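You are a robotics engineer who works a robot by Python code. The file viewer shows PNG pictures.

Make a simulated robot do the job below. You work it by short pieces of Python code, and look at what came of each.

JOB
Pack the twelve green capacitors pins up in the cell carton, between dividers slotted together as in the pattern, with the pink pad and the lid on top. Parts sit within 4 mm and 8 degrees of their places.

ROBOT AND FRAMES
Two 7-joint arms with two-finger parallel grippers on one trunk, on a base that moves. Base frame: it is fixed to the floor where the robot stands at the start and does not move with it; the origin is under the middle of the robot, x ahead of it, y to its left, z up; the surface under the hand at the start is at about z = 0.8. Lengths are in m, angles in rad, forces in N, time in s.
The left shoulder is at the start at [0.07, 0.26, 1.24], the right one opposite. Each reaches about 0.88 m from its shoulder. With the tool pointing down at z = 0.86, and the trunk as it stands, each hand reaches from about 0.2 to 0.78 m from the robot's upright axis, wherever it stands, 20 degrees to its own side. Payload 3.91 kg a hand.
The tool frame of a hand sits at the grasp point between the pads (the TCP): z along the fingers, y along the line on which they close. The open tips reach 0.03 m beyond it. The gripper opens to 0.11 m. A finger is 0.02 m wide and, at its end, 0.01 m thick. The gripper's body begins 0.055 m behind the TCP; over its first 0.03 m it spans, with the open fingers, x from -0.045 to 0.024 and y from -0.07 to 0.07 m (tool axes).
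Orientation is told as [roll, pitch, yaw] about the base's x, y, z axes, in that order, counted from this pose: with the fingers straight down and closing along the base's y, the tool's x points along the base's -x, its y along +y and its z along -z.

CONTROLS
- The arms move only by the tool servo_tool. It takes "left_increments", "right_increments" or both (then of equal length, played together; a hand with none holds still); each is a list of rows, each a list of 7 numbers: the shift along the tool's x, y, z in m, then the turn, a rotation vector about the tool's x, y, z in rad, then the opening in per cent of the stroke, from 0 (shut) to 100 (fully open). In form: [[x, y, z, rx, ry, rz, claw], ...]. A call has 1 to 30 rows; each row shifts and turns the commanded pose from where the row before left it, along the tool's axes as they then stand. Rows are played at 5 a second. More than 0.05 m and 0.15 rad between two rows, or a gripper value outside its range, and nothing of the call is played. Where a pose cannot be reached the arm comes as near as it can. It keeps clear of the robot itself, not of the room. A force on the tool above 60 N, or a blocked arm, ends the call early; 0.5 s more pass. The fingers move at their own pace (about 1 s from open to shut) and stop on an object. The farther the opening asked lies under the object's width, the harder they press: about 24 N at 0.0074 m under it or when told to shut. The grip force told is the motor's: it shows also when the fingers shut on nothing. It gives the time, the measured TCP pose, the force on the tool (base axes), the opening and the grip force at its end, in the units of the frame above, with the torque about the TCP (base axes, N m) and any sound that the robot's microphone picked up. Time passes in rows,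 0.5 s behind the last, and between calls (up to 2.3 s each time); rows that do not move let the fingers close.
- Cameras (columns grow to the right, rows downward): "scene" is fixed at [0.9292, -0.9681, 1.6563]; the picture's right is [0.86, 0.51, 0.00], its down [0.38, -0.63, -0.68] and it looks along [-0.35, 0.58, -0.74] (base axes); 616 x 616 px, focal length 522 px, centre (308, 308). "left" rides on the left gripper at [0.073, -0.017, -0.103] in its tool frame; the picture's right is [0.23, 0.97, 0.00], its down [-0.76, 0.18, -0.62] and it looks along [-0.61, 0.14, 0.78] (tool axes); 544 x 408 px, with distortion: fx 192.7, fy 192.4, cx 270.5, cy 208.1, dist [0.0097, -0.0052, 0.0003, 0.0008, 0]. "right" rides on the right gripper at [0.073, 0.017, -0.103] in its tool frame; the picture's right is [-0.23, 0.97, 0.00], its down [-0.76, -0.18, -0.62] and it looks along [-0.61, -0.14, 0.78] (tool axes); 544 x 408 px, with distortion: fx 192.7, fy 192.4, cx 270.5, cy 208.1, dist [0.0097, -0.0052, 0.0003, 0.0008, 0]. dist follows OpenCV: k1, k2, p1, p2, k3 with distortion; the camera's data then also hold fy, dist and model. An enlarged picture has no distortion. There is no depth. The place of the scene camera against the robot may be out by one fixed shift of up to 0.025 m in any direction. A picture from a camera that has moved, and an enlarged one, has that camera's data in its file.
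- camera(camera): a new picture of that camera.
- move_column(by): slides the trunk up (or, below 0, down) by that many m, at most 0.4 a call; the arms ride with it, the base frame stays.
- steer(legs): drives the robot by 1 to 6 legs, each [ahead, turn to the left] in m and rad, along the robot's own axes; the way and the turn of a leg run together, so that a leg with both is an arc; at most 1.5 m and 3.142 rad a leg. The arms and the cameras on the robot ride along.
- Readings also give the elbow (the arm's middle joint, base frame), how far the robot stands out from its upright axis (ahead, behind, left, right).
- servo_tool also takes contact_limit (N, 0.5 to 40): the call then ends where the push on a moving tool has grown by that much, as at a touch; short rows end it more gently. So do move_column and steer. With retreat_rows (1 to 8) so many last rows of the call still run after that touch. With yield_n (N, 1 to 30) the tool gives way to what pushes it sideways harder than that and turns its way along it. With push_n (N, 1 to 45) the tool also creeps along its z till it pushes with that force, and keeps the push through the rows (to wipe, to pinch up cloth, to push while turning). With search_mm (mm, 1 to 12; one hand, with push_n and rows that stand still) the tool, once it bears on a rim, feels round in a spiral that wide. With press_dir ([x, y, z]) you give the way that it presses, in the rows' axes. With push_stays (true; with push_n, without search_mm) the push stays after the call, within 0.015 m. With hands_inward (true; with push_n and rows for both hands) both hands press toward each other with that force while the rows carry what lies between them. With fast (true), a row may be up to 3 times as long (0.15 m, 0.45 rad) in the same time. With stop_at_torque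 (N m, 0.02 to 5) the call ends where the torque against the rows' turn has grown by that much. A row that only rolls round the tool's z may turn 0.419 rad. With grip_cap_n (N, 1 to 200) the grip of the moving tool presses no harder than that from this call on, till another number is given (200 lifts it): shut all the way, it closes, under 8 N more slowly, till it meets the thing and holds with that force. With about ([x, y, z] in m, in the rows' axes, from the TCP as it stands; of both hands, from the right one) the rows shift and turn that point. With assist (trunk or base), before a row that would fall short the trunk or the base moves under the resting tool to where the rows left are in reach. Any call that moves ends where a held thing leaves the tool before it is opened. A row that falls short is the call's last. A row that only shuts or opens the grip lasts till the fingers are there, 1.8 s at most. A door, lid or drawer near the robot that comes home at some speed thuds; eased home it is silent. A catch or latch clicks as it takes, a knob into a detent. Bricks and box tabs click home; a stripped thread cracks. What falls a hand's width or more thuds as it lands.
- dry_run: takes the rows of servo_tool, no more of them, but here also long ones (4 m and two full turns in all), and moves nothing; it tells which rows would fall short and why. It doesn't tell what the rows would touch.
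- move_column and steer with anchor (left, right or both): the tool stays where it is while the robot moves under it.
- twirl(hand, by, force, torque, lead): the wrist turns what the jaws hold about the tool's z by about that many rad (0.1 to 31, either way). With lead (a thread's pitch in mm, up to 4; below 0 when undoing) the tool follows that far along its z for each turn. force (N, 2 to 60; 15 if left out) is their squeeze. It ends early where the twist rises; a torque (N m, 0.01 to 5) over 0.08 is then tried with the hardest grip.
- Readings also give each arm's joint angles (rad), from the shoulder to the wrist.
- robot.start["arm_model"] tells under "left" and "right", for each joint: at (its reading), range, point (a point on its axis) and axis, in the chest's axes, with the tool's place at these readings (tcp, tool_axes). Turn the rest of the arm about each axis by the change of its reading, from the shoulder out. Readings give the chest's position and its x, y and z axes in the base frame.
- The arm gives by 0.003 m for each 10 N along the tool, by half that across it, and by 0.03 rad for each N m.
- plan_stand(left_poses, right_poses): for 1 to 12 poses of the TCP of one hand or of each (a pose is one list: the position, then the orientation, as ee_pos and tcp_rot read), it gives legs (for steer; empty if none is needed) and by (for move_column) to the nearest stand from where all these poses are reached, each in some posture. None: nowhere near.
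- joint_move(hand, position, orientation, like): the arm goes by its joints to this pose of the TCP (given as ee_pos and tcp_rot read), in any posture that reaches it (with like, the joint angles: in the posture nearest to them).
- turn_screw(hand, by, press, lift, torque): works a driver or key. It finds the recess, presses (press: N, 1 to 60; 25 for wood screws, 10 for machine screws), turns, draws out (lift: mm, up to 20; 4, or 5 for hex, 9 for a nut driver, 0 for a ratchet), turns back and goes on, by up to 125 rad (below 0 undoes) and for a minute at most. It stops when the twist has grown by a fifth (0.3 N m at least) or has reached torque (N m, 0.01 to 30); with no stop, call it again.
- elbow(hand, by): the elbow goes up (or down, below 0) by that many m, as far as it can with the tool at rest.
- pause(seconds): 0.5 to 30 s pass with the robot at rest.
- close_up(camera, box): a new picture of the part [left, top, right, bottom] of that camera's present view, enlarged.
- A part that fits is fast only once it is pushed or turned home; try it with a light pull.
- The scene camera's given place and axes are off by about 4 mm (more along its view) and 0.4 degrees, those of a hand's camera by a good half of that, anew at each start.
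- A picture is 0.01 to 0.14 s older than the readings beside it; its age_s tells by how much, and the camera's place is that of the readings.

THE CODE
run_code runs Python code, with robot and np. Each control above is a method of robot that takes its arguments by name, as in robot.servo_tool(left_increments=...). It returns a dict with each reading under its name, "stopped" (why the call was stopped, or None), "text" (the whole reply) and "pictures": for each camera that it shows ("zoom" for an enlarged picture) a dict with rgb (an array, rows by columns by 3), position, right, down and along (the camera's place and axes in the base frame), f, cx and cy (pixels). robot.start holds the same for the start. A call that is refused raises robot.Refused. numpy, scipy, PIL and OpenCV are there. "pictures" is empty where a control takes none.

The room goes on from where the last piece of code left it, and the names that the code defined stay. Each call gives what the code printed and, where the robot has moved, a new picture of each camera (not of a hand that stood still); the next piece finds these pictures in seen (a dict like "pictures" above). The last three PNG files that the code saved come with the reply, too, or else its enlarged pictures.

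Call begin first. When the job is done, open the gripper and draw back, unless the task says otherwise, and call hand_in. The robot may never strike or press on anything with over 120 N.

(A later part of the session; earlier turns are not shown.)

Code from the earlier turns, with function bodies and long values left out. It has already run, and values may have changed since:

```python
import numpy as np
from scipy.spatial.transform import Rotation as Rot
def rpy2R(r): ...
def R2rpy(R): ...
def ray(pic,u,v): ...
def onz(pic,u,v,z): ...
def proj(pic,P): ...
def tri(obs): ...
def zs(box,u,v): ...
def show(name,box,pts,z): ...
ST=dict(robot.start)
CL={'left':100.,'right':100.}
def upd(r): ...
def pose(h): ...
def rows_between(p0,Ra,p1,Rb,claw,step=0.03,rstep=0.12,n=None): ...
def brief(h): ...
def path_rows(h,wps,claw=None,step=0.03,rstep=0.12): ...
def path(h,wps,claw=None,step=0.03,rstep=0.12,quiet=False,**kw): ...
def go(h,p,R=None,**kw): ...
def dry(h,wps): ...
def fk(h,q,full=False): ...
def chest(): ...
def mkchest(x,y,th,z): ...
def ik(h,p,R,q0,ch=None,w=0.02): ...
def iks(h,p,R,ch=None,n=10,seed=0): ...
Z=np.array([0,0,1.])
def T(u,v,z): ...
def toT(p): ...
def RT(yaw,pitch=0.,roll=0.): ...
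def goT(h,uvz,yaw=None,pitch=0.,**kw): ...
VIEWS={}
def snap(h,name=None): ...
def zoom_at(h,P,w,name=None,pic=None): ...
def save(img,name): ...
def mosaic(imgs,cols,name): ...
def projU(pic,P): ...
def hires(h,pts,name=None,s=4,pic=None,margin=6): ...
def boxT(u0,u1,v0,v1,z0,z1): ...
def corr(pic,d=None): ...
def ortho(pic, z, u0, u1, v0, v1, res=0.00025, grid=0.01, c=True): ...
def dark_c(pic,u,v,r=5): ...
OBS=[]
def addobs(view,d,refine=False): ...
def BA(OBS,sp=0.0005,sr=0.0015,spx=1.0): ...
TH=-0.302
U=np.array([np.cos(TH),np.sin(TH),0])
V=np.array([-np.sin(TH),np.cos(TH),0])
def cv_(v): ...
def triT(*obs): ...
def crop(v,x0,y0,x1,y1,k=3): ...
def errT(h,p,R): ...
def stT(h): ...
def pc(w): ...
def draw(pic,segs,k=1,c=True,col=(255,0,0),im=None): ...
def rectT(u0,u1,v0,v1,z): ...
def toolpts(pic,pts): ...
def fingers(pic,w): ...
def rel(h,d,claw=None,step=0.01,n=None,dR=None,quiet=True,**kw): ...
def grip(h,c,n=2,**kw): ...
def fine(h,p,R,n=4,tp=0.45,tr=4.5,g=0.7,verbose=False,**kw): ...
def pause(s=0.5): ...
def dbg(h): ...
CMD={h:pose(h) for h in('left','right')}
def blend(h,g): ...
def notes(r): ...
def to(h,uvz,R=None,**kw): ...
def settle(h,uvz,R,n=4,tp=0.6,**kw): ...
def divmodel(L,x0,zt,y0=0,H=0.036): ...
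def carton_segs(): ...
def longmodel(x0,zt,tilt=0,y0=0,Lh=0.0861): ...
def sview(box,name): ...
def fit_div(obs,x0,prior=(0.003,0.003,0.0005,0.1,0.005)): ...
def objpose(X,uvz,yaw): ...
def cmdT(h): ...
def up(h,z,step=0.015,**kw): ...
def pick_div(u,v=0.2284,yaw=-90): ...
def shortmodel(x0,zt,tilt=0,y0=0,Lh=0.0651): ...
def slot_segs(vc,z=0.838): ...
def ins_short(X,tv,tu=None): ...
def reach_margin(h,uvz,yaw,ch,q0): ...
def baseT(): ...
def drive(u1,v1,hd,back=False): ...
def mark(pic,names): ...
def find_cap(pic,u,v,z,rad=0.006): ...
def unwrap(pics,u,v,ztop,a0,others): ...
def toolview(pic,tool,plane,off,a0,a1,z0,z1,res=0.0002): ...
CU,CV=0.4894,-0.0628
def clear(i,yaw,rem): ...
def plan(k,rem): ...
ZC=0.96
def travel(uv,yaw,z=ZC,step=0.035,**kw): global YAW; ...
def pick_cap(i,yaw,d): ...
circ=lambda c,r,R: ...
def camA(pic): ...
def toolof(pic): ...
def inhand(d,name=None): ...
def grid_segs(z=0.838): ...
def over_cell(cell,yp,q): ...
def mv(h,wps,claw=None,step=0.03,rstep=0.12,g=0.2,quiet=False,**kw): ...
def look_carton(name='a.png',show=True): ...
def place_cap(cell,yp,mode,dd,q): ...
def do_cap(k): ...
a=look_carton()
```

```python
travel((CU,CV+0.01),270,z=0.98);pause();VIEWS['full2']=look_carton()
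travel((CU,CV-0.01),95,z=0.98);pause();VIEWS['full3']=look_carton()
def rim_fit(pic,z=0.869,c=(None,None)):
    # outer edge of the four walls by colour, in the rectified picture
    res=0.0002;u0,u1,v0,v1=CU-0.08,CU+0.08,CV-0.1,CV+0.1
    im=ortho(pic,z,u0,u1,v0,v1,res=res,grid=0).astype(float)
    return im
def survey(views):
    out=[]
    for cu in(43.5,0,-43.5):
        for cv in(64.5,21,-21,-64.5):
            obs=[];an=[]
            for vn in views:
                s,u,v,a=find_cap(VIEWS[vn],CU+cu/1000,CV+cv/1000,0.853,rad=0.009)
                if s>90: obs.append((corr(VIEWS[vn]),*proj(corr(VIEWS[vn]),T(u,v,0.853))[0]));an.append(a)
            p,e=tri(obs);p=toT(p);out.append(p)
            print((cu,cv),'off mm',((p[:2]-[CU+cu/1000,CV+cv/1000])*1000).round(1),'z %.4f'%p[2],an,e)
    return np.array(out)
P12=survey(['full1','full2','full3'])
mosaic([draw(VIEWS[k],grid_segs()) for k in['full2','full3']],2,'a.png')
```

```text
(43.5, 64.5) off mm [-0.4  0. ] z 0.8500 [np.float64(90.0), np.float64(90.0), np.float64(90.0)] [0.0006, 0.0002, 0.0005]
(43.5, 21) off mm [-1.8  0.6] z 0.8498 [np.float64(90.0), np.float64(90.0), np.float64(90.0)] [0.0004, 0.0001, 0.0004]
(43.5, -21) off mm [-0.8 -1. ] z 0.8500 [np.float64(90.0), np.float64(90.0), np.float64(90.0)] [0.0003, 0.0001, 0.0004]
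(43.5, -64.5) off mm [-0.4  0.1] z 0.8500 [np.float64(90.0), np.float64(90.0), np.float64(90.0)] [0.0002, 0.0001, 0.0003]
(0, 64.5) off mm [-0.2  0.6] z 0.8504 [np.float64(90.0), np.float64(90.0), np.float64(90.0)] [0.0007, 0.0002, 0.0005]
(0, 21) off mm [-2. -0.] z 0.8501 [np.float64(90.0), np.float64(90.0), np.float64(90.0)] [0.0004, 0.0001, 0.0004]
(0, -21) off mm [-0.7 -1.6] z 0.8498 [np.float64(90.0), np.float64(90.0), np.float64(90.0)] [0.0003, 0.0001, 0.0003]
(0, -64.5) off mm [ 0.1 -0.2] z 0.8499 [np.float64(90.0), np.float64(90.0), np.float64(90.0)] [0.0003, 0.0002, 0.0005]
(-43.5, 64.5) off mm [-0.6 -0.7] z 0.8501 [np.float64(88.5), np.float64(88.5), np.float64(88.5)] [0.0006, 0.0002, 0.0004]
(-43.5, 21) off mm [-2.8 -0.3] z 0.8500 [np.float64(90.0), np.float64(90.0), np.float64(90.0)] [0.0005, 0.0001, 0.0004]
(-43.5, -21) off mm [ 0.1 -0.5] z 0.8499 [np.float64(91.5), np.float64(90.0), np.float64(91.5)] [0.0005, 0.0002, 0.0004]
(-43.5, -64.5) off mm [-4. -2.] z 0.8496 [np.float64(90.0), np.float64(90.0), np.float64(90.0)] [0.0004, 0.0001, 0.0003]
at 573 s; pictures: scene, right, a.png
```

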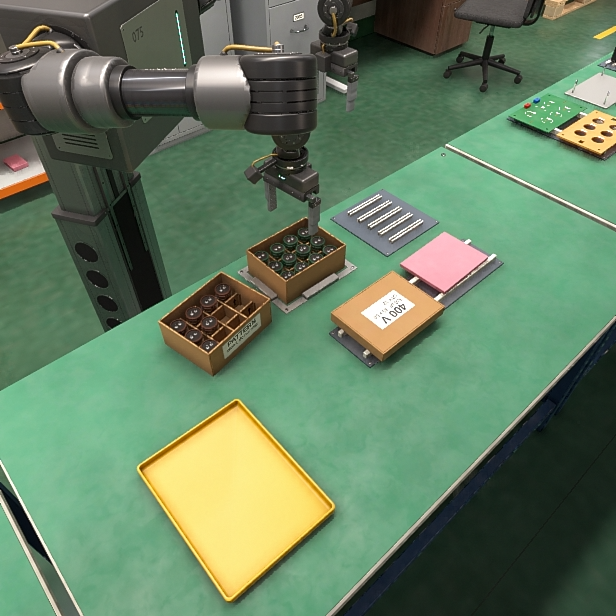

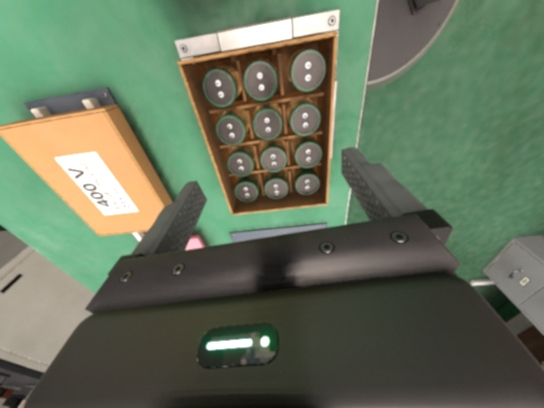

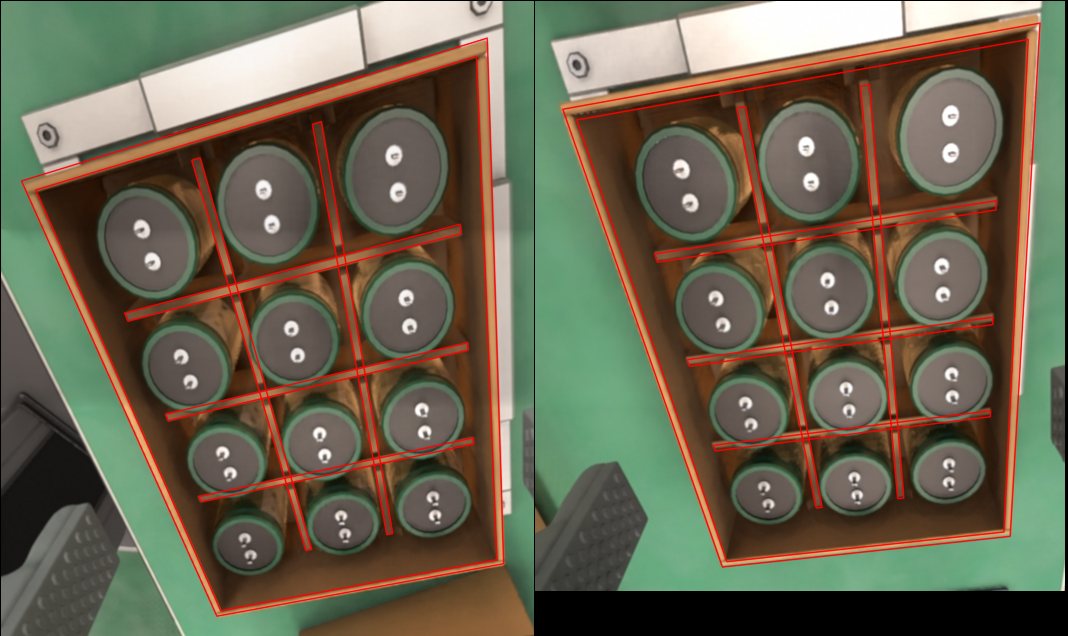

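```python
c=P12[11];u,v=c[0]+0.0015,c[1]+0.001
travel((u,v),270,claw=pc(0.013))
to('right',(u,v,0.905),RT(270),step=0.015);settle('right',(u,v,0.905),RT(270),n=2,tp=1.0)
r=to('right',(u,v,0.878),RT(270),step=0.002,contact_limit=2.5)
print('tip z',pose('right')[0][2]-0.0295)
tl=pose('right');a=hires('right',[tl[0]+tl[1]@np.array([x,y,0.03]) for x in(-0.025,0.05) for y in(-0.035,0.035)],s=4);save(a['rgb'],'a.png')
```

```text
right t 579.4 uvz [ 0.4437 -0.1286  0.9067] yaw -89.95 rp [0.    0.001] F [0.1 0.1 0.3] T [-0.01 -0.    0.03] w 0.013 g 0.1 stop None
settled err mm [ 0.44 -0.23  1.2 ] mrad [1.  0.  0.8]
right t 582.9 uvz [ 0.4443 -0.128   0.8826] yaw -89.95 rp [-0.001  0.001] F [-0.4 -0.5 -0.2] T [-0.01  0.02 -0.02] w 0.013 g 0.2 stop touch
tip z 0.8531000000000001
at 583 s; pictures: scene, right, a.png
```

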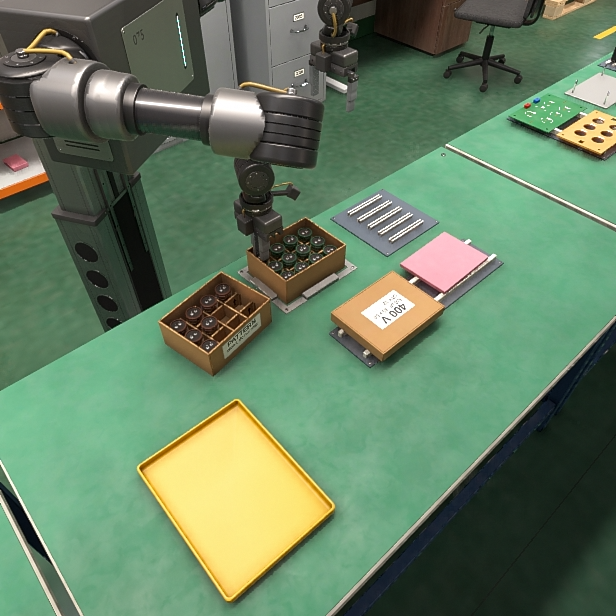

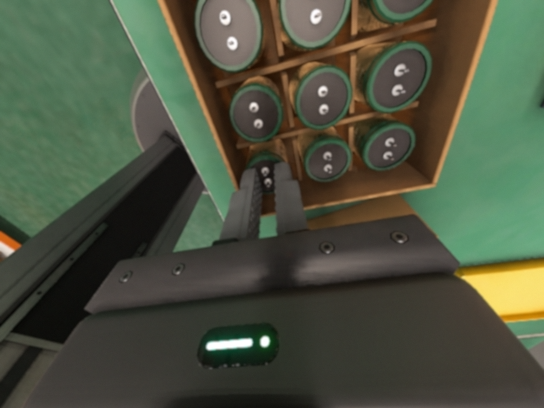

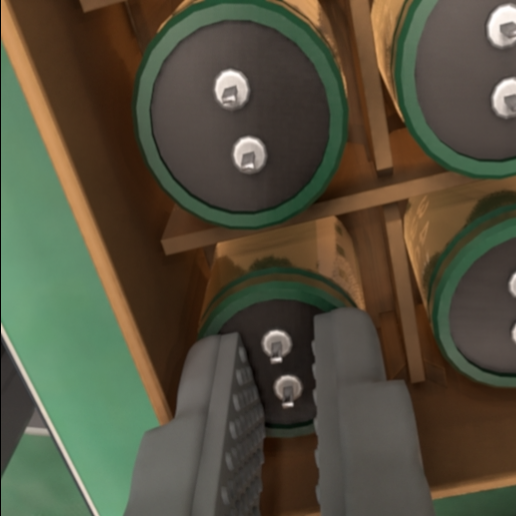

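```python
c0=cmdT('right')
r=to('right',(c0[0]+0.0034,c0[1]+0.0014,c0[2]),RT(270),step=0.0006,push_n=3,g=0)
CMD['right']=(T(c0[0]+0.0034,c0[1]+0.0014,pose('right')[0][2]),RT(270))
up('right',0.895,step=0.004);up('right',ZC,step=0.02,quiet=True)
travel((CU,CV+0.01),270,z=0.98,claw=100);pause();VIEWS['full2']=look_carton()
travel((CU-0.03,CV),180,z=0.96);pause();VIEWS['full1']=a=look_carton()
travel((CU,CV-0.01),95,z=0.98);pause();VIEWS['full3']=look_carton()
P12=survey(['full1','full2','full3'])
save(ortho(a,0.852,0.41,0.575,-0.165,0.045,res=0.00025),'a.png')
```

```text
right t 584.5 uvz [ 0.4464 -0.127   0.8824] yaw -89.95 rp [-0.001  0.   ] F [-1.4 -0.8  3.4] T [-0.02  0.07  0.02] w 0.0131 g 0.1 stop None
right t 585.7 uvz [ 0.4487 -0.1273  0.8941] yaw -89.95 rp [-0.001  0.   ] F [-0.3  0.6  0.4] T [0.01 0.01 0.02] w 0.013 g 0.0 stop None
(43.5, 64.5) off mm [-0.8 -0.6] z 0.8529 [np.float64(90.0), np.float64(90.0), np.float64(90.0)] [0.0008, 0.0004, 0.0005]
(43.5, 21) off mm [-2.3  0.5] z 0.8531 [np.float64(90.0), np.float64(90.0), np.float64(90.0)] [0.0009, 0.0005, 0.0005]
(43.5, -21) off mm [-1.3 -0.4] z 0.8532 [np.float64(90.0), np.float64(90.0), np.float64(90.0)] [0.0007, 0.0006, 0.0005]
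(43.5, -64.5) off mm [-0.8  1.1] z 0.8530 [np.float64(90.0), np.float64(90.0), np.float64(90.0)] [0.0008, 0.0007, 0.0004]
(0, 64.5) off mm [-0.2  0.1] z 0.8533 [np.float64(90.0), np.float64(90.0), np.float64(90.0)] [0.0008, 0.0006, 0.0006]
(0, 21) off mm [-2.  -0.2] z 0.8533 [np.float64(90.0), np.float64(90.0), np.float64(90.0)] [0.0008, 0.0006, 0.0005]
(0, -21) off mm [-0.6 -1.1] z 0.8534 [np.float64(90.0), np.float64(90.0), np.float64(90.0)] [0.0007, 0.0006, 0.0005]
(0, -64.5) off mm [0.2 0.8] z 0.8531 [np.float64(90.0), np.float64(90.0), np.float64(90.0)] [0.0007, 0.0006, 0.0006]
(-43.5, 64.5) off mm [-0.3 -1.1] z 0.8529 [np.float64(88.5), np.float64(88.5), np.float64(88.5)] [0.0008, 0.0006, 0.0006]
(-43.5, 21) off mm [-2.2 -0.4] z 0.8533 [np.float64(90.0), np.float64(90.0), np.float64(90.0)] [0.0008, 0.0006, 0.0005]
(-43.5, -21) off mm [ 0.6 -0. ] z 0.8531 [np.float64(91.5), np.float64(90.0), np.float64(90.0)] [0.0007, 0.0006, 0.0005]
(-43.5, -64.5) off mm [-1.  -0.1] z 0.8528 [np.float64(90.0), np.float64(90.0), np.float64(90.0)] [0.0006, 0.0005, 0.0003]
at 595 s; pictures: scene, right, a.png
```

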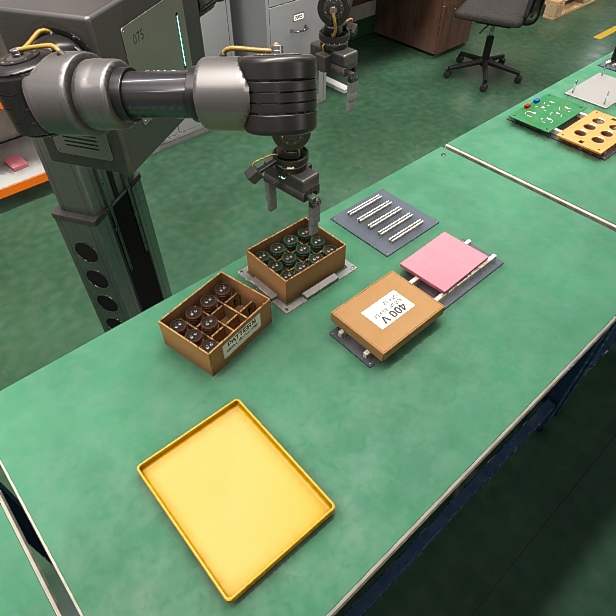

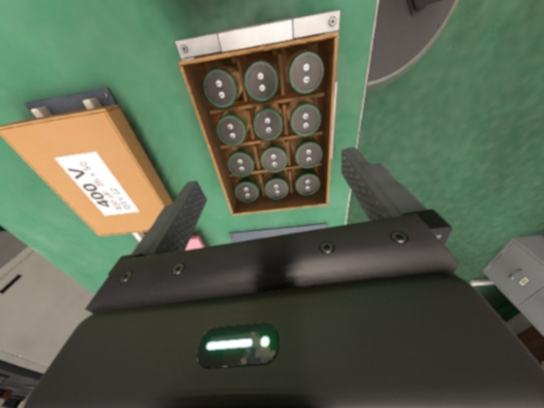

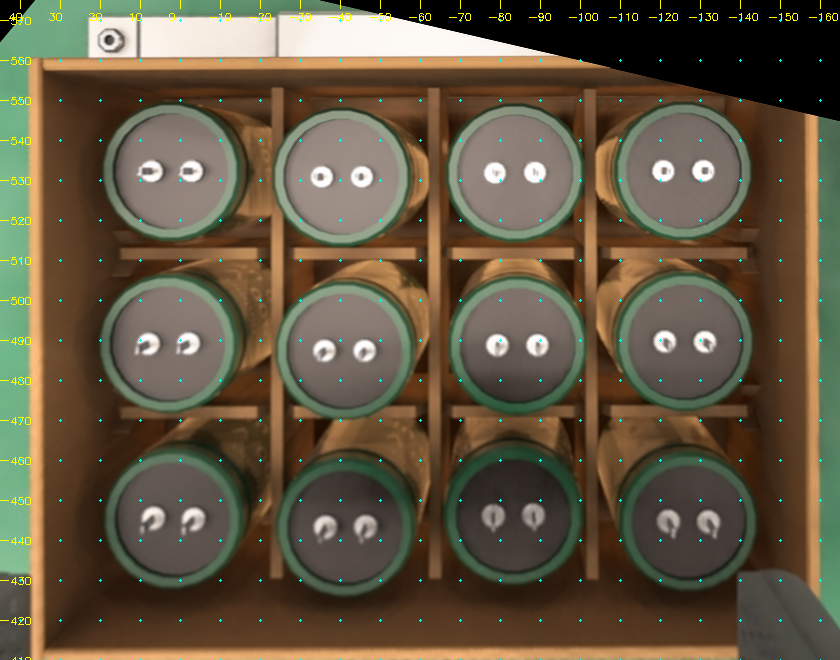

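```python
qL=np.array([1.7,0.47,-2.09,2.05,-1.1,-0.09,1.3]);qR=qL.copy()
best=[]
PP=[(0.715,0.2,0.85,0.10),(0.715,0.2,0.93,0.10),(0.74,-0.02,0.85,0.11),(0.74,-0.02,0.93,0.11),(0.49,-0.063,0.88,0.105),(0.49,-0.063,0.94,0.105)]
for u0 in(0.12,0.15,0.18):
  for v0 in(0.0,0.05):
    for zc in(1.24,1.29):
        ch=mkchest(*T(u0,v0,0)[:2],TH,zc)
        ms=[reach_margin('right',(p[0],p[1]-p[3],p[2]),90,ch,qR)[0] for p in PP]+[reach_margin('left',(p[0],p[1]+p[3],p[2]),-90,ch,qL)[0] for p in PP]
        best.append((round(min(ms),3),u0,v0,zc,np.round(ms,2)))
for b in sorted(best,key=lambda b:-b[0])[:5]: print(b)
LDB=boxT(0.64,0.83,-0.15,0.11,0.8,0.845)
travel((0.62,-0.08),90,z=1.0);travel((0.72,-0.05),90,z=1.0);pause()
a=hires('right',LDB,'l1',s=3);save(a['rgb'],'a.png')
travel((0.70,-0.04),170,z=1.0);pause()
a=hires('right',LDB,'l2',s=3);save(a['rgb'],'b.png')
```

```text
(np.float64(0.048), 0.15, 0.05, 1.29, array([0.05, 0.12, 0.36, 0.35, 0.24, 0.11, 0.37, 0.35, 0.3 , 0.33, 0.26, 0.25]))
(np.float64(0.029), 0.15, 0.05, 1.24, array([0.1 , 0.14, 0.36, 0.35, 0.13, 0.03, 0.36, 0.34, 0.33, 0.34, 0.25, 0.26]))
(np.float64(0.017), 0.18, 0.05, 1.29, array([0.14, 0.17, 0.37, 0.36, 0.16, 0.02, 0.38, 0.36, 0.33, 0.35, 0.22, 0.21]))
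(np.float64(0.0), 0.12, 0.05, 1.24, array([0.  , 0.06, 0.34, 0.34, 0.23, 0.13, 0.35, 0.34, 0.24, 0.29, 0.28, 0.29]))
(np.float64(0.0), 0.18, 0.0, 1.24, array([0.  , 0.03, 0.36, 0.36, 0.08, 0.  , 0.36, 0.33, 0.36, 0.36, 0.31, 0.21]))
at 601 s; pictures: scene, right, a.png, b.png
```

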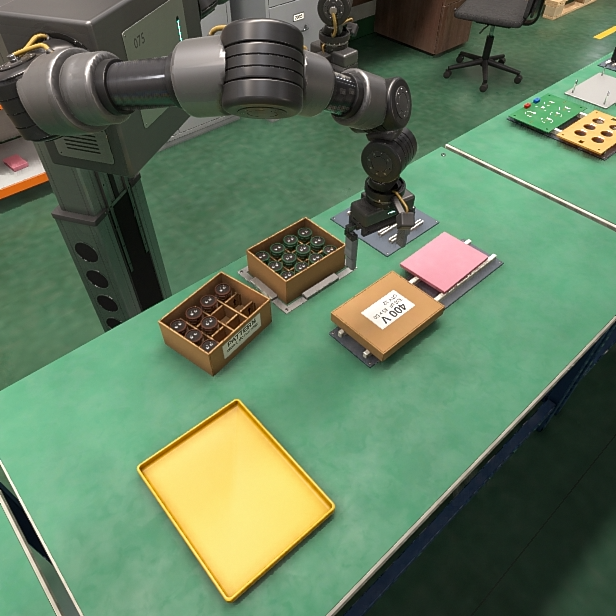

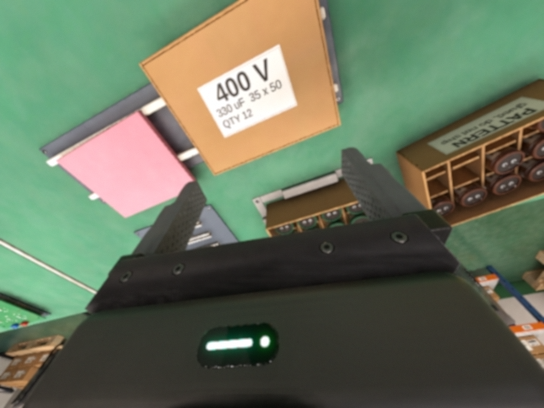

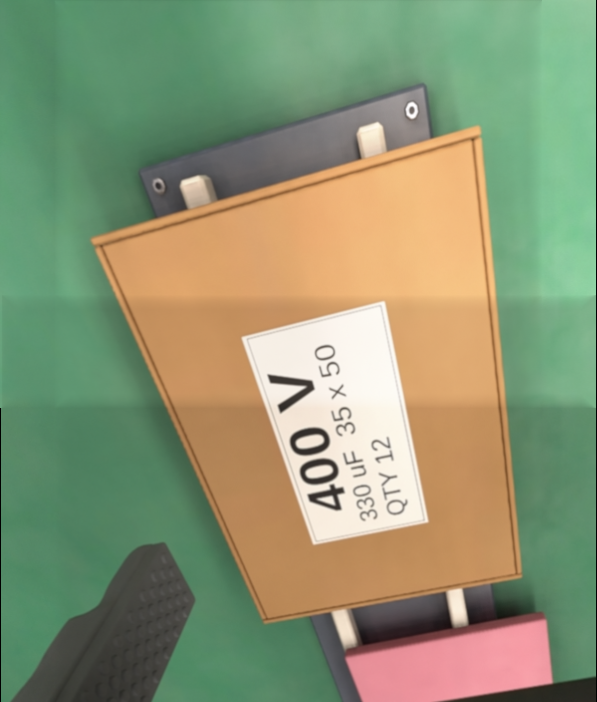

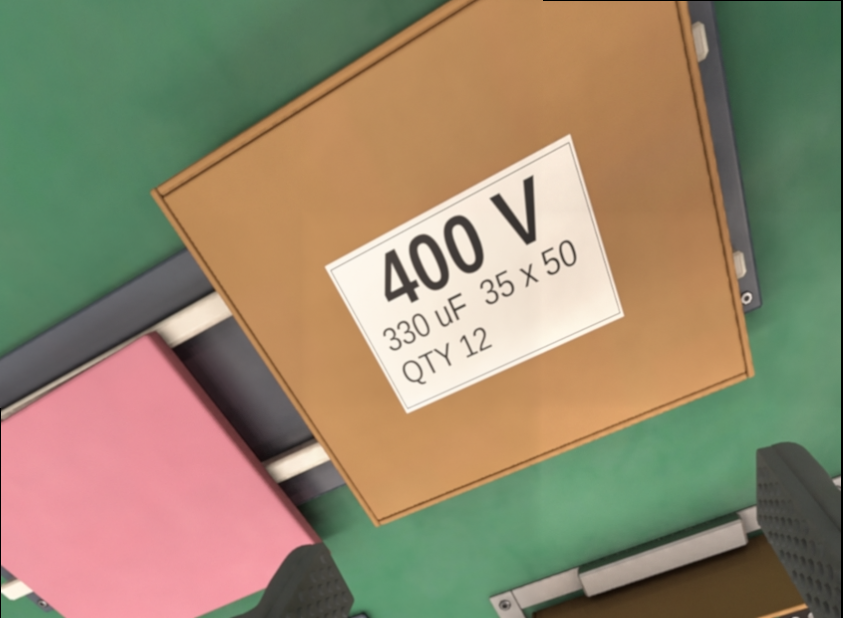

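```python
best=[]
PP2=[PP[0],PP[1],PP[3],PP[4],PP[5]]
for u0 in(0.11,0.13,0.15):
  for v0 in(0.07,0.11,0.15):
    for hd in(-8,0,8):
      for zc in(1.29,):
        ch=mkchest(*T(u0,v0,0)[:2],TH+np.radians(hd),zc)
        ms=[reach_margin('right',(p[0],p[1]-p[3],p[2]),90,ch,qR)[0] for p in PP2]+[reach_margin('left',(p[0],p[1]+p[3],p[2]),-90,ch,qL)[0] for p in PP2]
        best.append((round(float(min(ms)),3),u0,v0,hd,zc,np.round(ms,2)))
for b in sorted(best,key=lambda b:-b[0])[:8]: print(b)
```

```text
(0.131, 0.15, 0.15, -8, 1.29, array([0.13, 0.18, 0.34, 0.34, 0.24, 0.38, 0.36, 0.29, 0.16, 0.15]))
(0.104, 0.15, 0.07, 0, 1.29, array([0.13, 0.18, 0.35, 0.24, 0.1 , 0.37, 0.36, 0.28, 0.21, 0.21]))
(0.103, 0.15, 0.11, 0, 1.29, array([0.27, 0.3 , 0.35, 0.24, 0.1 , 0.37, 0.36, 0.16, 0.13, 0.12]))
(0.092, 0.13, 0.11, 0, 1.29, array([0.21, 0.27, 0.34, 0.3 , 0.17, 0.36, 0.36, 0.09, 0.14, 0.14]))
(0.052, 0.13, 0.07, 0, 1.29, array([0.05, 0.14, 0.35, 0.3 , 0.17, 0.37, 0.35, 0.23, 0.23, 0.23]))
(0.038, 0.13, 0.15, -8, 1.29, array([0.04, 0.13, 0.33, 0.35, 0.31, 0.37, 0.36, 0.24, 0.18, 0.17]))
(0.017, 0.11, 0.11, 0, 1.29, array([0.13, 0.22, 0.34, 0.34, 0.24, 0.36, 0.35, 0.02, 0.16, 0.15]))
(0.007, 0.15, 0.15, 0, 1.29, array([0.33, 0.35, 0.34, 0.25, 0.12, 0.37, 0.36, 0.01, 0.04, 0.03]))
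at 601 s; pictures: none, as the robot has not moved
```

```python
travel((0.64,-0.22),125,z=1.03)
r=upd(robot.move_column(by=0.01))
drive(0.15,0.12,-4)
print(ST['left_joint angles'],ST['right_joint angles'])
PDB=boxT(0.64,0.80,0.09,0.33,0.8,0.835)
mv('left',[((0.70,0.22,1.0),RT(-90))],step=0.04);pause()
a=hires('left',PDB,'q1',s=3);save(a['rgb'],'a.png')
mv('left',[((0.69,0.19,0.98),RT(-175))],step=0.04);pause()
a=hires('left',PDB+boxT(0.66,0.8,0.05,0.1,0.8,0.84),'q2',s=3);save(a['rgb'],'b.png')
```

```text
None (np.float64(0.15389466877197117), np.float64(0.12429823379101285)) -4.068000345428845
left t 613.2 uvz [0.5526 0.4303 1.0793] yaw -122.96 rp [-0.001  0.001] F [-0.2 -0.2  0.2] T [0.03 0.03 0.01] w 0.1102 g 0.0 stop None
right t 613.2 uvz [ 0.5761 -0.1428  1.0409] yaw 89.50 rp [0.    0.003] F [-0.2 -0.6  0.1] T [-0.03  0.05  0.03] w 0.1097 g 0.0 stop None
[2.108, 0.93, -2.072, 2.409, -1.302, 0.166, 0.913] [1.965, 0.574, -2.105, 2.173, -1.134, 0.101, 1.471]
left t 615.1 uvz [0.7006 0.2183 0.9994] yaw -90.18 rp [0.    0.003] F [ 0.1  0.4 -0.8] T [0.02 0.01 0.01] w 0.1102 g 0.0 stop None
left t 618.6 uvz [0.6896 0.1899 0.9809] yaw -175.28 rp [-0.006  0.   ] F [-0.7 -0.4  1.4] T [-0.02 -0.01  0.  ] w 0.1102 g 0.0 stop None
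at 619 s; pictures: scene, right, left, a.png, b.png
```

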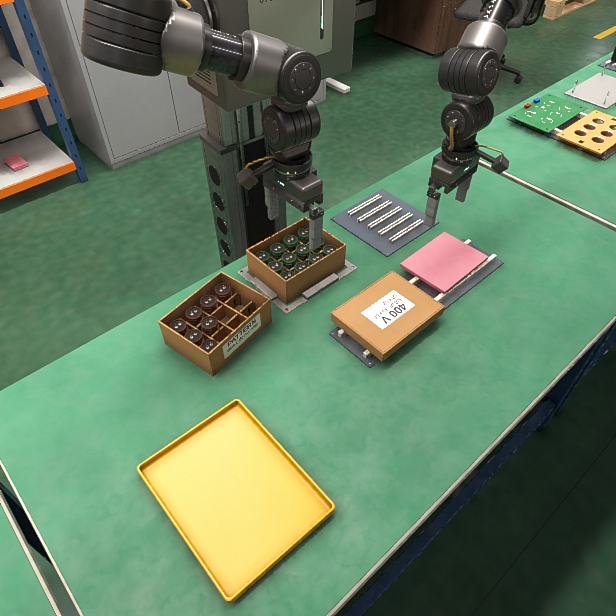

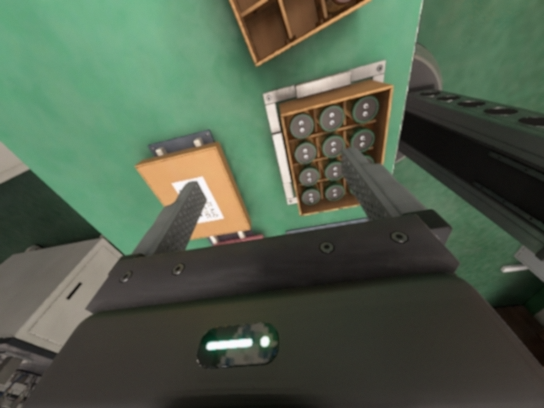

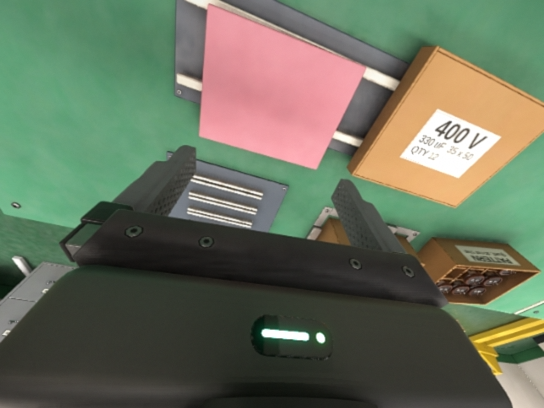

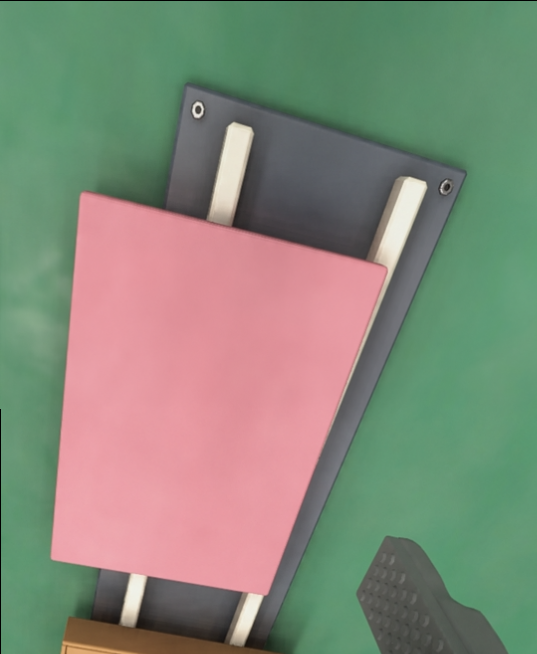

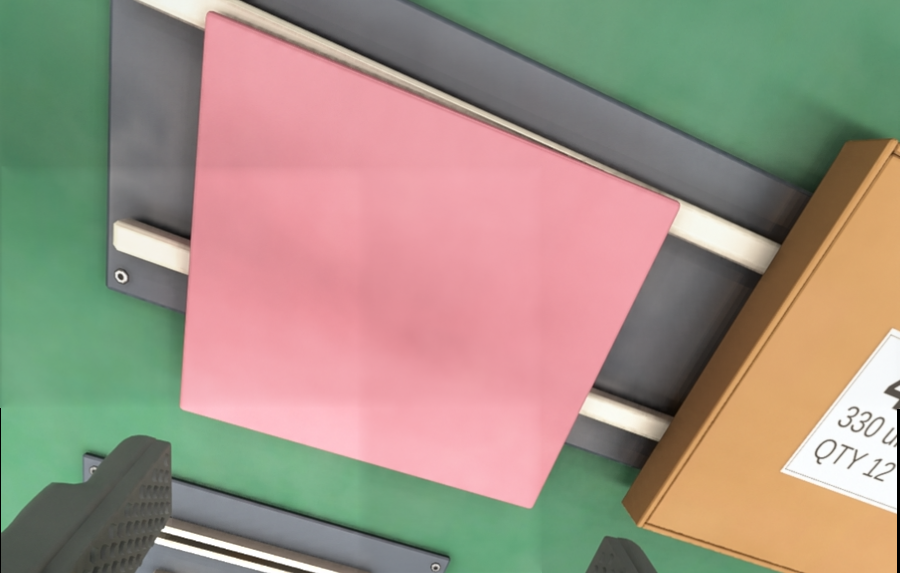

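```python
sview([390,205,510,325],'sp');sview([320,255,450,385],'sl')
addobs('q1',dict(Pnl=(80,192),Pfl=(387.5,267),Pnr=(51,559),Pfr=(268,596),Snl=(198,110),Sfl=(446,187)))
addobs('q2',dict(Pfl=(206.5,11),Pfr=(680.5,204),Pnl=(180,408),Pnr=(532,508),Snl=(121,276),Dfl=(895,139),Dnl=(640,528),Efl=(847,142),Rfr=(435,567),Wnl=(783,471)))
addobs('sp',dict(Pnr=(50,303),Pnl=(279,137),Pfl=(506,267),Pfr=(279,447),Snl=(378,182),Sfl=(566,293),Rfl=(237,84)))
addobs('l1',dict(Dnr=(480,127),Dfr=(92,240),Dfl=(264,623),Dnl=(522,577),Snr=(412,110),Sfr=(158,186),Wnl=(428,521),Wfl=(314,544),Wnr=(384,302),Wfr=(242,338)))
addobs('l2',dict(Dfl=(150,192),Dnl=(378,527),Dnr=(753,377),Snr=(747,298),Wnl=(408,413),Wfl=(325,267),Wnr=(623,316),Wfr=(570,135),Cfl=(504,604)))
addobs('sl',dict(Dnr=(51,271),Dnl=(343,73),Dfl=(591,244),Dfr=(302,469),Efl=(583,281),Snr=(62,367),Sfr=(237,511),Cfl=(155,57),Wnr=(195,274),Wnl=(349,166),Wfl=(451,237),Wfr=(297,352)))
import io,contextlib
buf=io.StringIO()
with contextlib.redirect_stdout(buf): PTS=BA(OBS,sp=0.0008)
print('\n'.join(l for l in buf.getvalue().split('\n') if l[:1] not in 'AKRC' or l[:2]=='Cf'))
save(ortho(cv_('q2'),0.83,0.63,0.80,0.04,0.33,res=0.0003,c=False),'a.png')
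```

```text
left [ 0.9174  0.1376 -0.2942 -2.3996  0.1764  2.2812] +- [0.7303 1.2644 1.4505 1.9758 2.0279 1.8291]
right [ 1.4338  0.03    0.0354 -0.8348  0.4985 -0.3516] +- [0.7031 1.2869 1.4675 2.2071 2.1192 1.9149]
scene [ 0.1873 11.1359 11.7333  6.3571  3.7538  1.5947] +- [2.4525 3.3089 2.4038 2.5397 2.0138 1.7985]
rms px 0.4316262806500922 view dev [0.747  1.1394 0.8713 0.9323 1.4288 1.3143]
Cfl [0.5726 0.0397 0.8027] [0.4 0.4 1.9]
Cfr [ 0.5724 -0.1651  0.8029] [0.5 0.5 2. ]
Dfl [0.8156 0.0625 0.8437] [0.6 0.6 1.9]
Dfr [ 0.8149 -0.1255  0.844 ] [0.7 0.7 2. ]
Dnl [0.6691 0.0622 0.845 ] [0.5 0.5 1.9]
Dnr [ 0.6681 -0.1255  0.8435] [0.6 0.6 2.1]
Efl [0.8155 0.063  0.8192] [0.6 0.7 2. ]
Lfl [0.5584 0.0267 0.8675] [0.5 0.5 2.1]
Lfr [ 0.558  -0.1532  0.8694] [0.5 0.6 2.1]
Lnl [0.4208 0.0265 0.8687] [0.5 0.6 2.1]
Lnr [ 0.4208 -0.153   0.8687] [0.6 0.6 2.2]
Pfl [0.7777 0.2798 0.8269] [0.7 0.7 2.1]
Pfr [0.7813 0.1109 0.8275] [0.6 0.6 2. ]
Pnl [0.6513 0.2766 0.828 ] [0.6 0.7 2.1]
Pnr [0.655  0.1075 0.8266] [0.5 0.6 2. ]
Sfl [0.796  0.3104 0.805 ] [0.8 0.8 2.1]
Sfr [ 0.7948 -0.137   0.8061] [0.7 0.7 2.1]
Snl [0.69   0.3107 0.8053] [0.6 0.8 2.1]
Snr [ 0.6886 -0.1368  0.8057] [0.6 0.6 2.1]
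Wfl [0.7721 0.0184 0.845 ] [0.6 0.7 2.1]
Wfr [ 0.7719 -0.0816  0.8453] [0.6 0.6 2. ]
Wnl [0.7125 0.0182 0.8449] [0.5 0.5 1.9]
Wnr [ 0.7121 -0.0813  0.845 ] [0.5 0.6 2.1]
at 619 s; pictures: a.png
```

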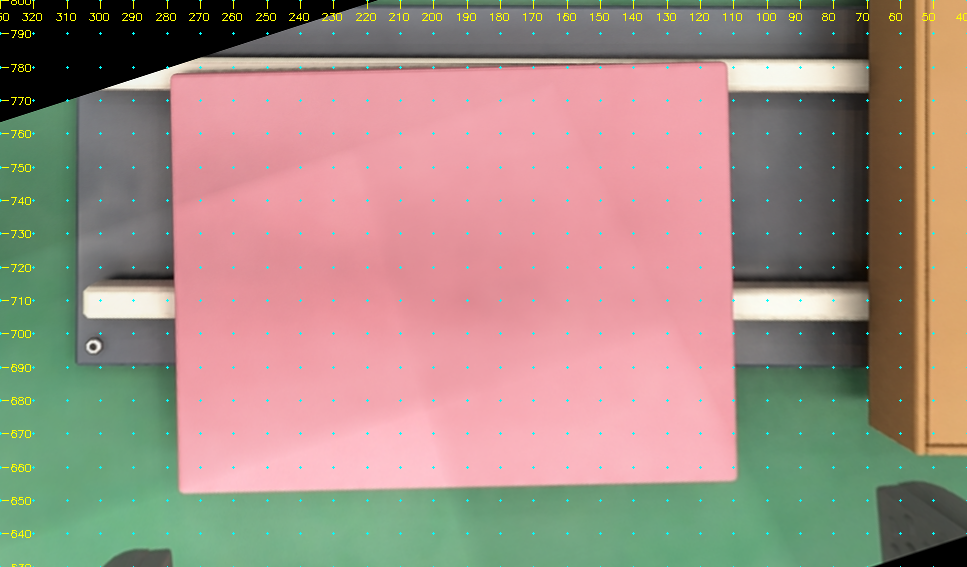

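```python
def mv2(wl,wr,claw=None,step=0.03,rstep=0.1,g=0.2,**kw):
    tg={'left':wl,'right':wr};n=1
    for h in tg:
        p,R=CMD[h];n=max(n,len(rows_between(p,R,T(*tg[h][0]),tg[h][1],0,step,rstep)))
        if claw is not None: CL[h]=claw
    assert n<=30
    rows={h+'_increments':rows_between(*CMD[h],T(*tg[h][0]),tg[h][1],CL[h],n=n) for h in tg}
    r=upd(robot.servo_tool(**rows,**kw));notes(r);r['bad']=bool(r['stopped']) or 'out of reach' in r['text']
    for h in tg:
        p0,R0_=CMD[h];p1=T(*tg[h][0])
        if r['stopped'] and "lies on the row's line" in r['stopped']:
            s=np.clip((pose(h)[0]-p0)@(p1-p0)/max((p1-p0)@(p1-p0),1e-12),0,1);CMD[h]=(p0+s*(p1-p0),R0_@Rot.from_rotvec(s*Rot.from_matrix(R0_.T@tg[h][1]).as_rotvec()).as_matrix())
        else:
            CMD[h]=(p1,tg[h][1]);blend(h,1 if r['bad'] else g)
        stT(h)
    return r
def ends(u,v,z,yaw,half):
    a=np.radians(yaw);d=np.array([-np.sin(a),np.cos(a)])*half
    return ((u+d[0],v+d[1],z),RT(-90+yaw)),((u-d[0],v-d[1],z),RT(90+yaw))
PU,PV,PY=0.7163,0.1937,1.35
hp=0.0845+0.0105
mv('left',[ends(PU,PV,0.97,PY,hp+0.005)[0]],claw=pc(0.07),step=0.03)
print(dry('right',[(T(0.68,0.0,0.98),RT(91)),(T(*ends(PU,PV,0.97,PY,hp+0.005)[1][0]),RT(91)),(T(*ends(PU,PV,0.85,PY,hp)[1][0]),RT(91))]))
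mv('right',[((0.68,0.0,0.98),RT(91)),ends(PU,PV,0.97,PY,hp+0.005)[1]],claw=pc(0.07),step=0.03)
r=mv2(*ends(PU,PV,0.875,PY,hp+0.005),step=0.015)
print(ST['left_joint angles'],ST['right_joint angles'])
```

```text
left t 622.9 uvz [0.7157 0.2922 0.9707] yaw -88.87 rp [-0.001 -0.002] F [ 0.3 -0.2 -0.5] T [ 0.01 -0.05 -0.01] w 0.07 g 0.1 stop None
every row is in reach
right t 625.8 uvz [0.7186 0.0942 0.9705] yaw 91.33 rp [-0.003  0.005] F [-0.2  0.2 -0.3] T [-0.01 -0.01 -0.03] w 0.0703 g 0.0 stop None
left t 627.6 uvz [0.7154 0.2928 0.8753] yaw -88.87 rp [-0.001 -0.004] F [1.  0.2 0.5] T [-0.01  0.02 -0.01] w 0.07 g 0.1 stop None
right t 627.6 uvz [0.7193 0.0938 0.8739] yaw 91.33 rp [-0.003  0.005] F [-0.6  0.5 -0.3] T [-0.02 -0.06 -0.03] w 0.0703 g 0.0 stop None
[1.571, 0.367, -2.145, 1.504, -0.995, 0.037, 1.237] [1.515, -0.204, -2.175, 1.002, -1.031, 0.255, 1.203]
at 628 s; pictures: scene, right, left
```

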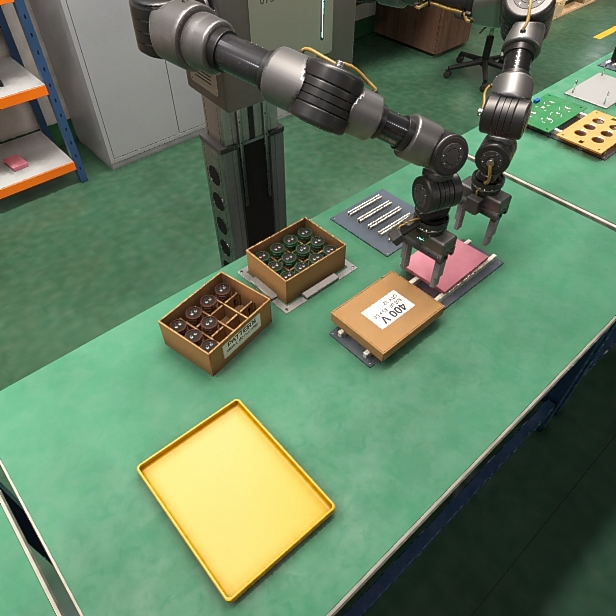

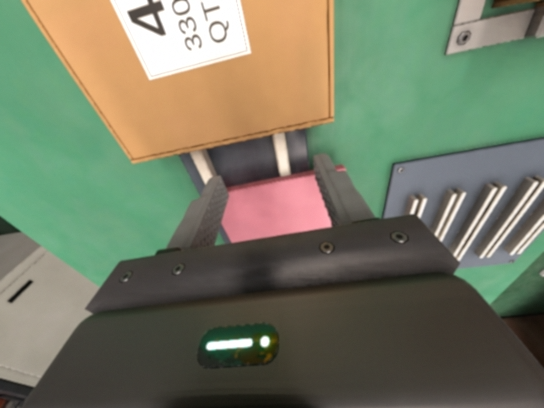

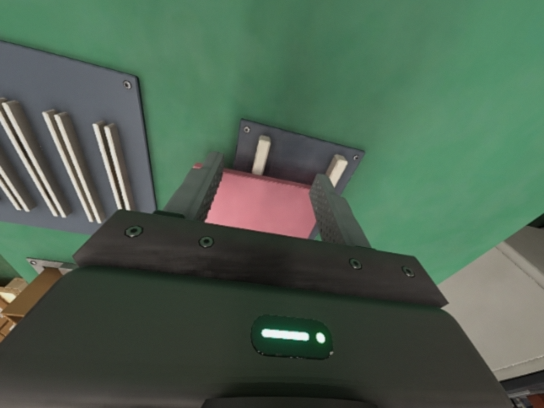

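```python
r=mv2(*ends(PU,PV,0.8495,PY,hp+0.004),step=0.004,contact_limit=4)
assert not r['bad']
r=mv2(*ends(PU,PV,0.8495,PY,hp+0.0015),step=0.002,contact_limit=4)
def mid():
    pl,pr=pose('left')[0],pose('right')[0];d=toT(pl-pr);m=toT((pl+pr)/2)
    print('mid',m,'span %.4f'%np.linalg.norm(d),'yaw %.2f'%np.degrees(np.arctan2(-d[0],d[1])),'dz %.4f'%d[2]);return m
def squeeze(d=(0,0,0),dyaw=0.,n=3,F=3,droll=0.,dpitch=0.,**kw):
    # shift d (bench axes) and turn (deg) of the point between the hands
    m=(pose('left')[0]+pose('right')[0])/2
    dR=Rot.from_rotvec(np.radians(dyaw*Z+droll*U+dpitch*V)).as_matrix();rows={}
    for h in('left','right'):
        p,R=pose(h);rows[h+'_increments']=rows_between(p,R,p+T(*d),dR@R,CL[h],n=n)
    pr,Rr=pose('right')
    r=upd(robot.servo_tool(**rows,push_n=F,hands_inward=True,about=list(map(float,Rr.T@(m-pr))),**kw));notes(r)
    r['bad']=bool(r['stopped']) or 'out of reach' in r['text']
    for h in('left','right'): CMD[h]=pose(h);stT(h)
    mid();return r
mid()
r=squeeze(n=6);print(r['text'])
```

```text
left t 629.5 uvz [0.7155 0.2933 0.8501] yaw -88.87 rp [-0.001 -0.004] F [ 0.5 -0.4  0. ] T [-0.05  0.03  0.  ] w 0.07 g 0.0 stop None
right t 629.5 uvz [0.7189 0.0948 0.8485] yaw 91.33 rp [-0.001  0.005] F [-0.4  0.2 -0.7] T [-0.02 -0.01  0.01] w 0.0703 g 0.0 stop None
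left t 630.3 uvz [0.7138 0.2888 0.8496] yaw -88.87 rp [-0.001 -0.004] F [-0.1  0.6  0.7] T [-0.02  0.    0.02] w 0.07 g 0.0 stop None
right t 630.3 uvz [0.7184 0.0974 0.8474] yaw 91.33 rp [-0.003  0.005] F [-0.1  0.5  0.1] T [-0.01  0.03 -0.02] w 0.0703 g 0.1 stop None
mid [0.7161 0.1931 0.8485] span 0.1915 yaw 1.39 dz 0.0022
left t 631.6 uvz [0.7136 0.2868 0.8497] yaw -88.69 rp [-0.001  0.006] F [-0.6  3.3  1.1] T [ 0.08 -0.03  0.04] w 0.07 g 0.1 stop None
right t 631.6 uvz [0.7194 0.0996 0.8494] yaw 91.27 rp [-0.003  0.006] F [-0.9 -3.6  0.6] T [-0.08 -0.02  0.02] w 0.0703 g 0.0 stop None
mid [0.7165 0.1932 0.8496] span 0.1873 yaw 1.79 dz 0.0003
t: 631.6
left_ee_pos: [0.7666, 0.0616, 0.8497]
left_tcp_rot: [-0.001, 0.006, -1.85]
left_wrist_force: [0.4, 3.3, 1.1]
left_mean force: [0.86, 2.07, 0.64]
left_ft_torque: [0.07, -0.05, 0.04]
left_width: 0.07
left_grasp_force: 0.1
left_joint angles: [1.511, 0.335, -2.152, 1.44, -0.972, 0.016, 1.216]
left_elbow: [0.7185, 0.2503, 1.2475]
right_ee_pos: [0.7165, -0.1189, 0.8494]
right_tcp_rot: [-0.003, 0.006, 1.291]
right_wrist_force: [-1.9, -3.2, 0.6]
right_mean force: [-0.57, -2.28, 0.43]
right_ft_torque: [-0.08, 0.0, 0.02]
right_width: 0.0703
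right_grasp_force: 0.0
right_joint angles: [1.436, -0.239, -2.162, 0.885, -1.047, 0.23, 1.136]
right_elbow: [0.5303, -0.2202, 1.222]
left joints allow a turn about the tool's z of: [4.363, -1.92]
right joints allow a turn about the tool's z of: [2.443, -4.363]
trunk travel left (down, up): [-0.799, 0.141]
robot x, y, heading: [0.184, 0.0729, -0.373]
stands out: [0.623, 0.284, 0.442, 0.329]
chest position: [0.1823, 0.0709, 1.2865]
chest axes: [[0.9321, -0.3623, 0.0], [0.3623, 0.9321, -0.0001], [0.0, 0.0001, 1.0]]
at 632 s; pictures: scene, right, left
```

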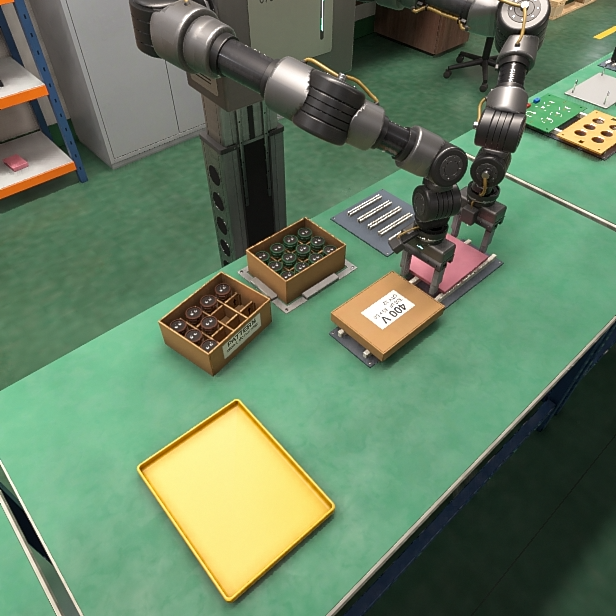

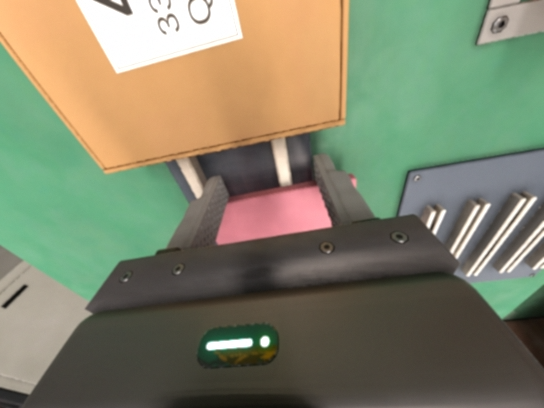

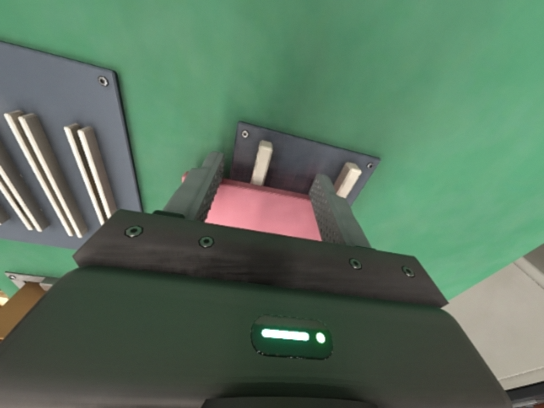

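```python
r=squeeze((0,0,0.012),n=6)
m=(pose('left')[0]+pose('right')[0])/2
def scz(m,du=0.08,dv=0.12,z0=-0.06,z1=0.0,name='a.png',s=5):
    z=hires('scene',[m+T(a,b,c) for a in(-du,du) for b in(-dv,dv) for c in(z0,z1)],s=s);return z
z=scz(m)
def padsegs(u,v,z,yaw,L=0.169,W=0.1264,H=0.008):
    Rz=Rot.from_euler('z',yaw,degrees=True).as_matrix();c=T(u,v,z)
    P=[c+Rz@T(a*W/2,b*L/2,0) for a,b in[(-1,-1),(1,-1),(1,1),(-1,1),(-1,-1)]]
    return [P]+[[p,p-H*Z] for p in P[:4]]
mt=toT(m);save(draw(z,padsegs(mt[0],mt[1],mt[2]-0.0223,1.35)),'a.png')
```

```text
left t 633.4 uvz [0.714  0.2879 0.8604] yaw -88.69 rp [-0.001  0.004] F [ 0.3  3.8 -0.6] T [0.07 0.02 0.01] w 0.0701 g 0.2 stop None
right t 633.4 uvz [0.7189 0.0988 0.8608] yaw 91.27 rp [-0.003  0.006] F [-0.1 -2.2  0. ] T [-0.07 -0.    0.02] w 0.07 g 0.4 stop None
mid [0.7164 0.1933 0.8606] span 0.1892 yaw 1.47 dz -0.0004
at 633 s; pictures: scene, right, left, a.png
```

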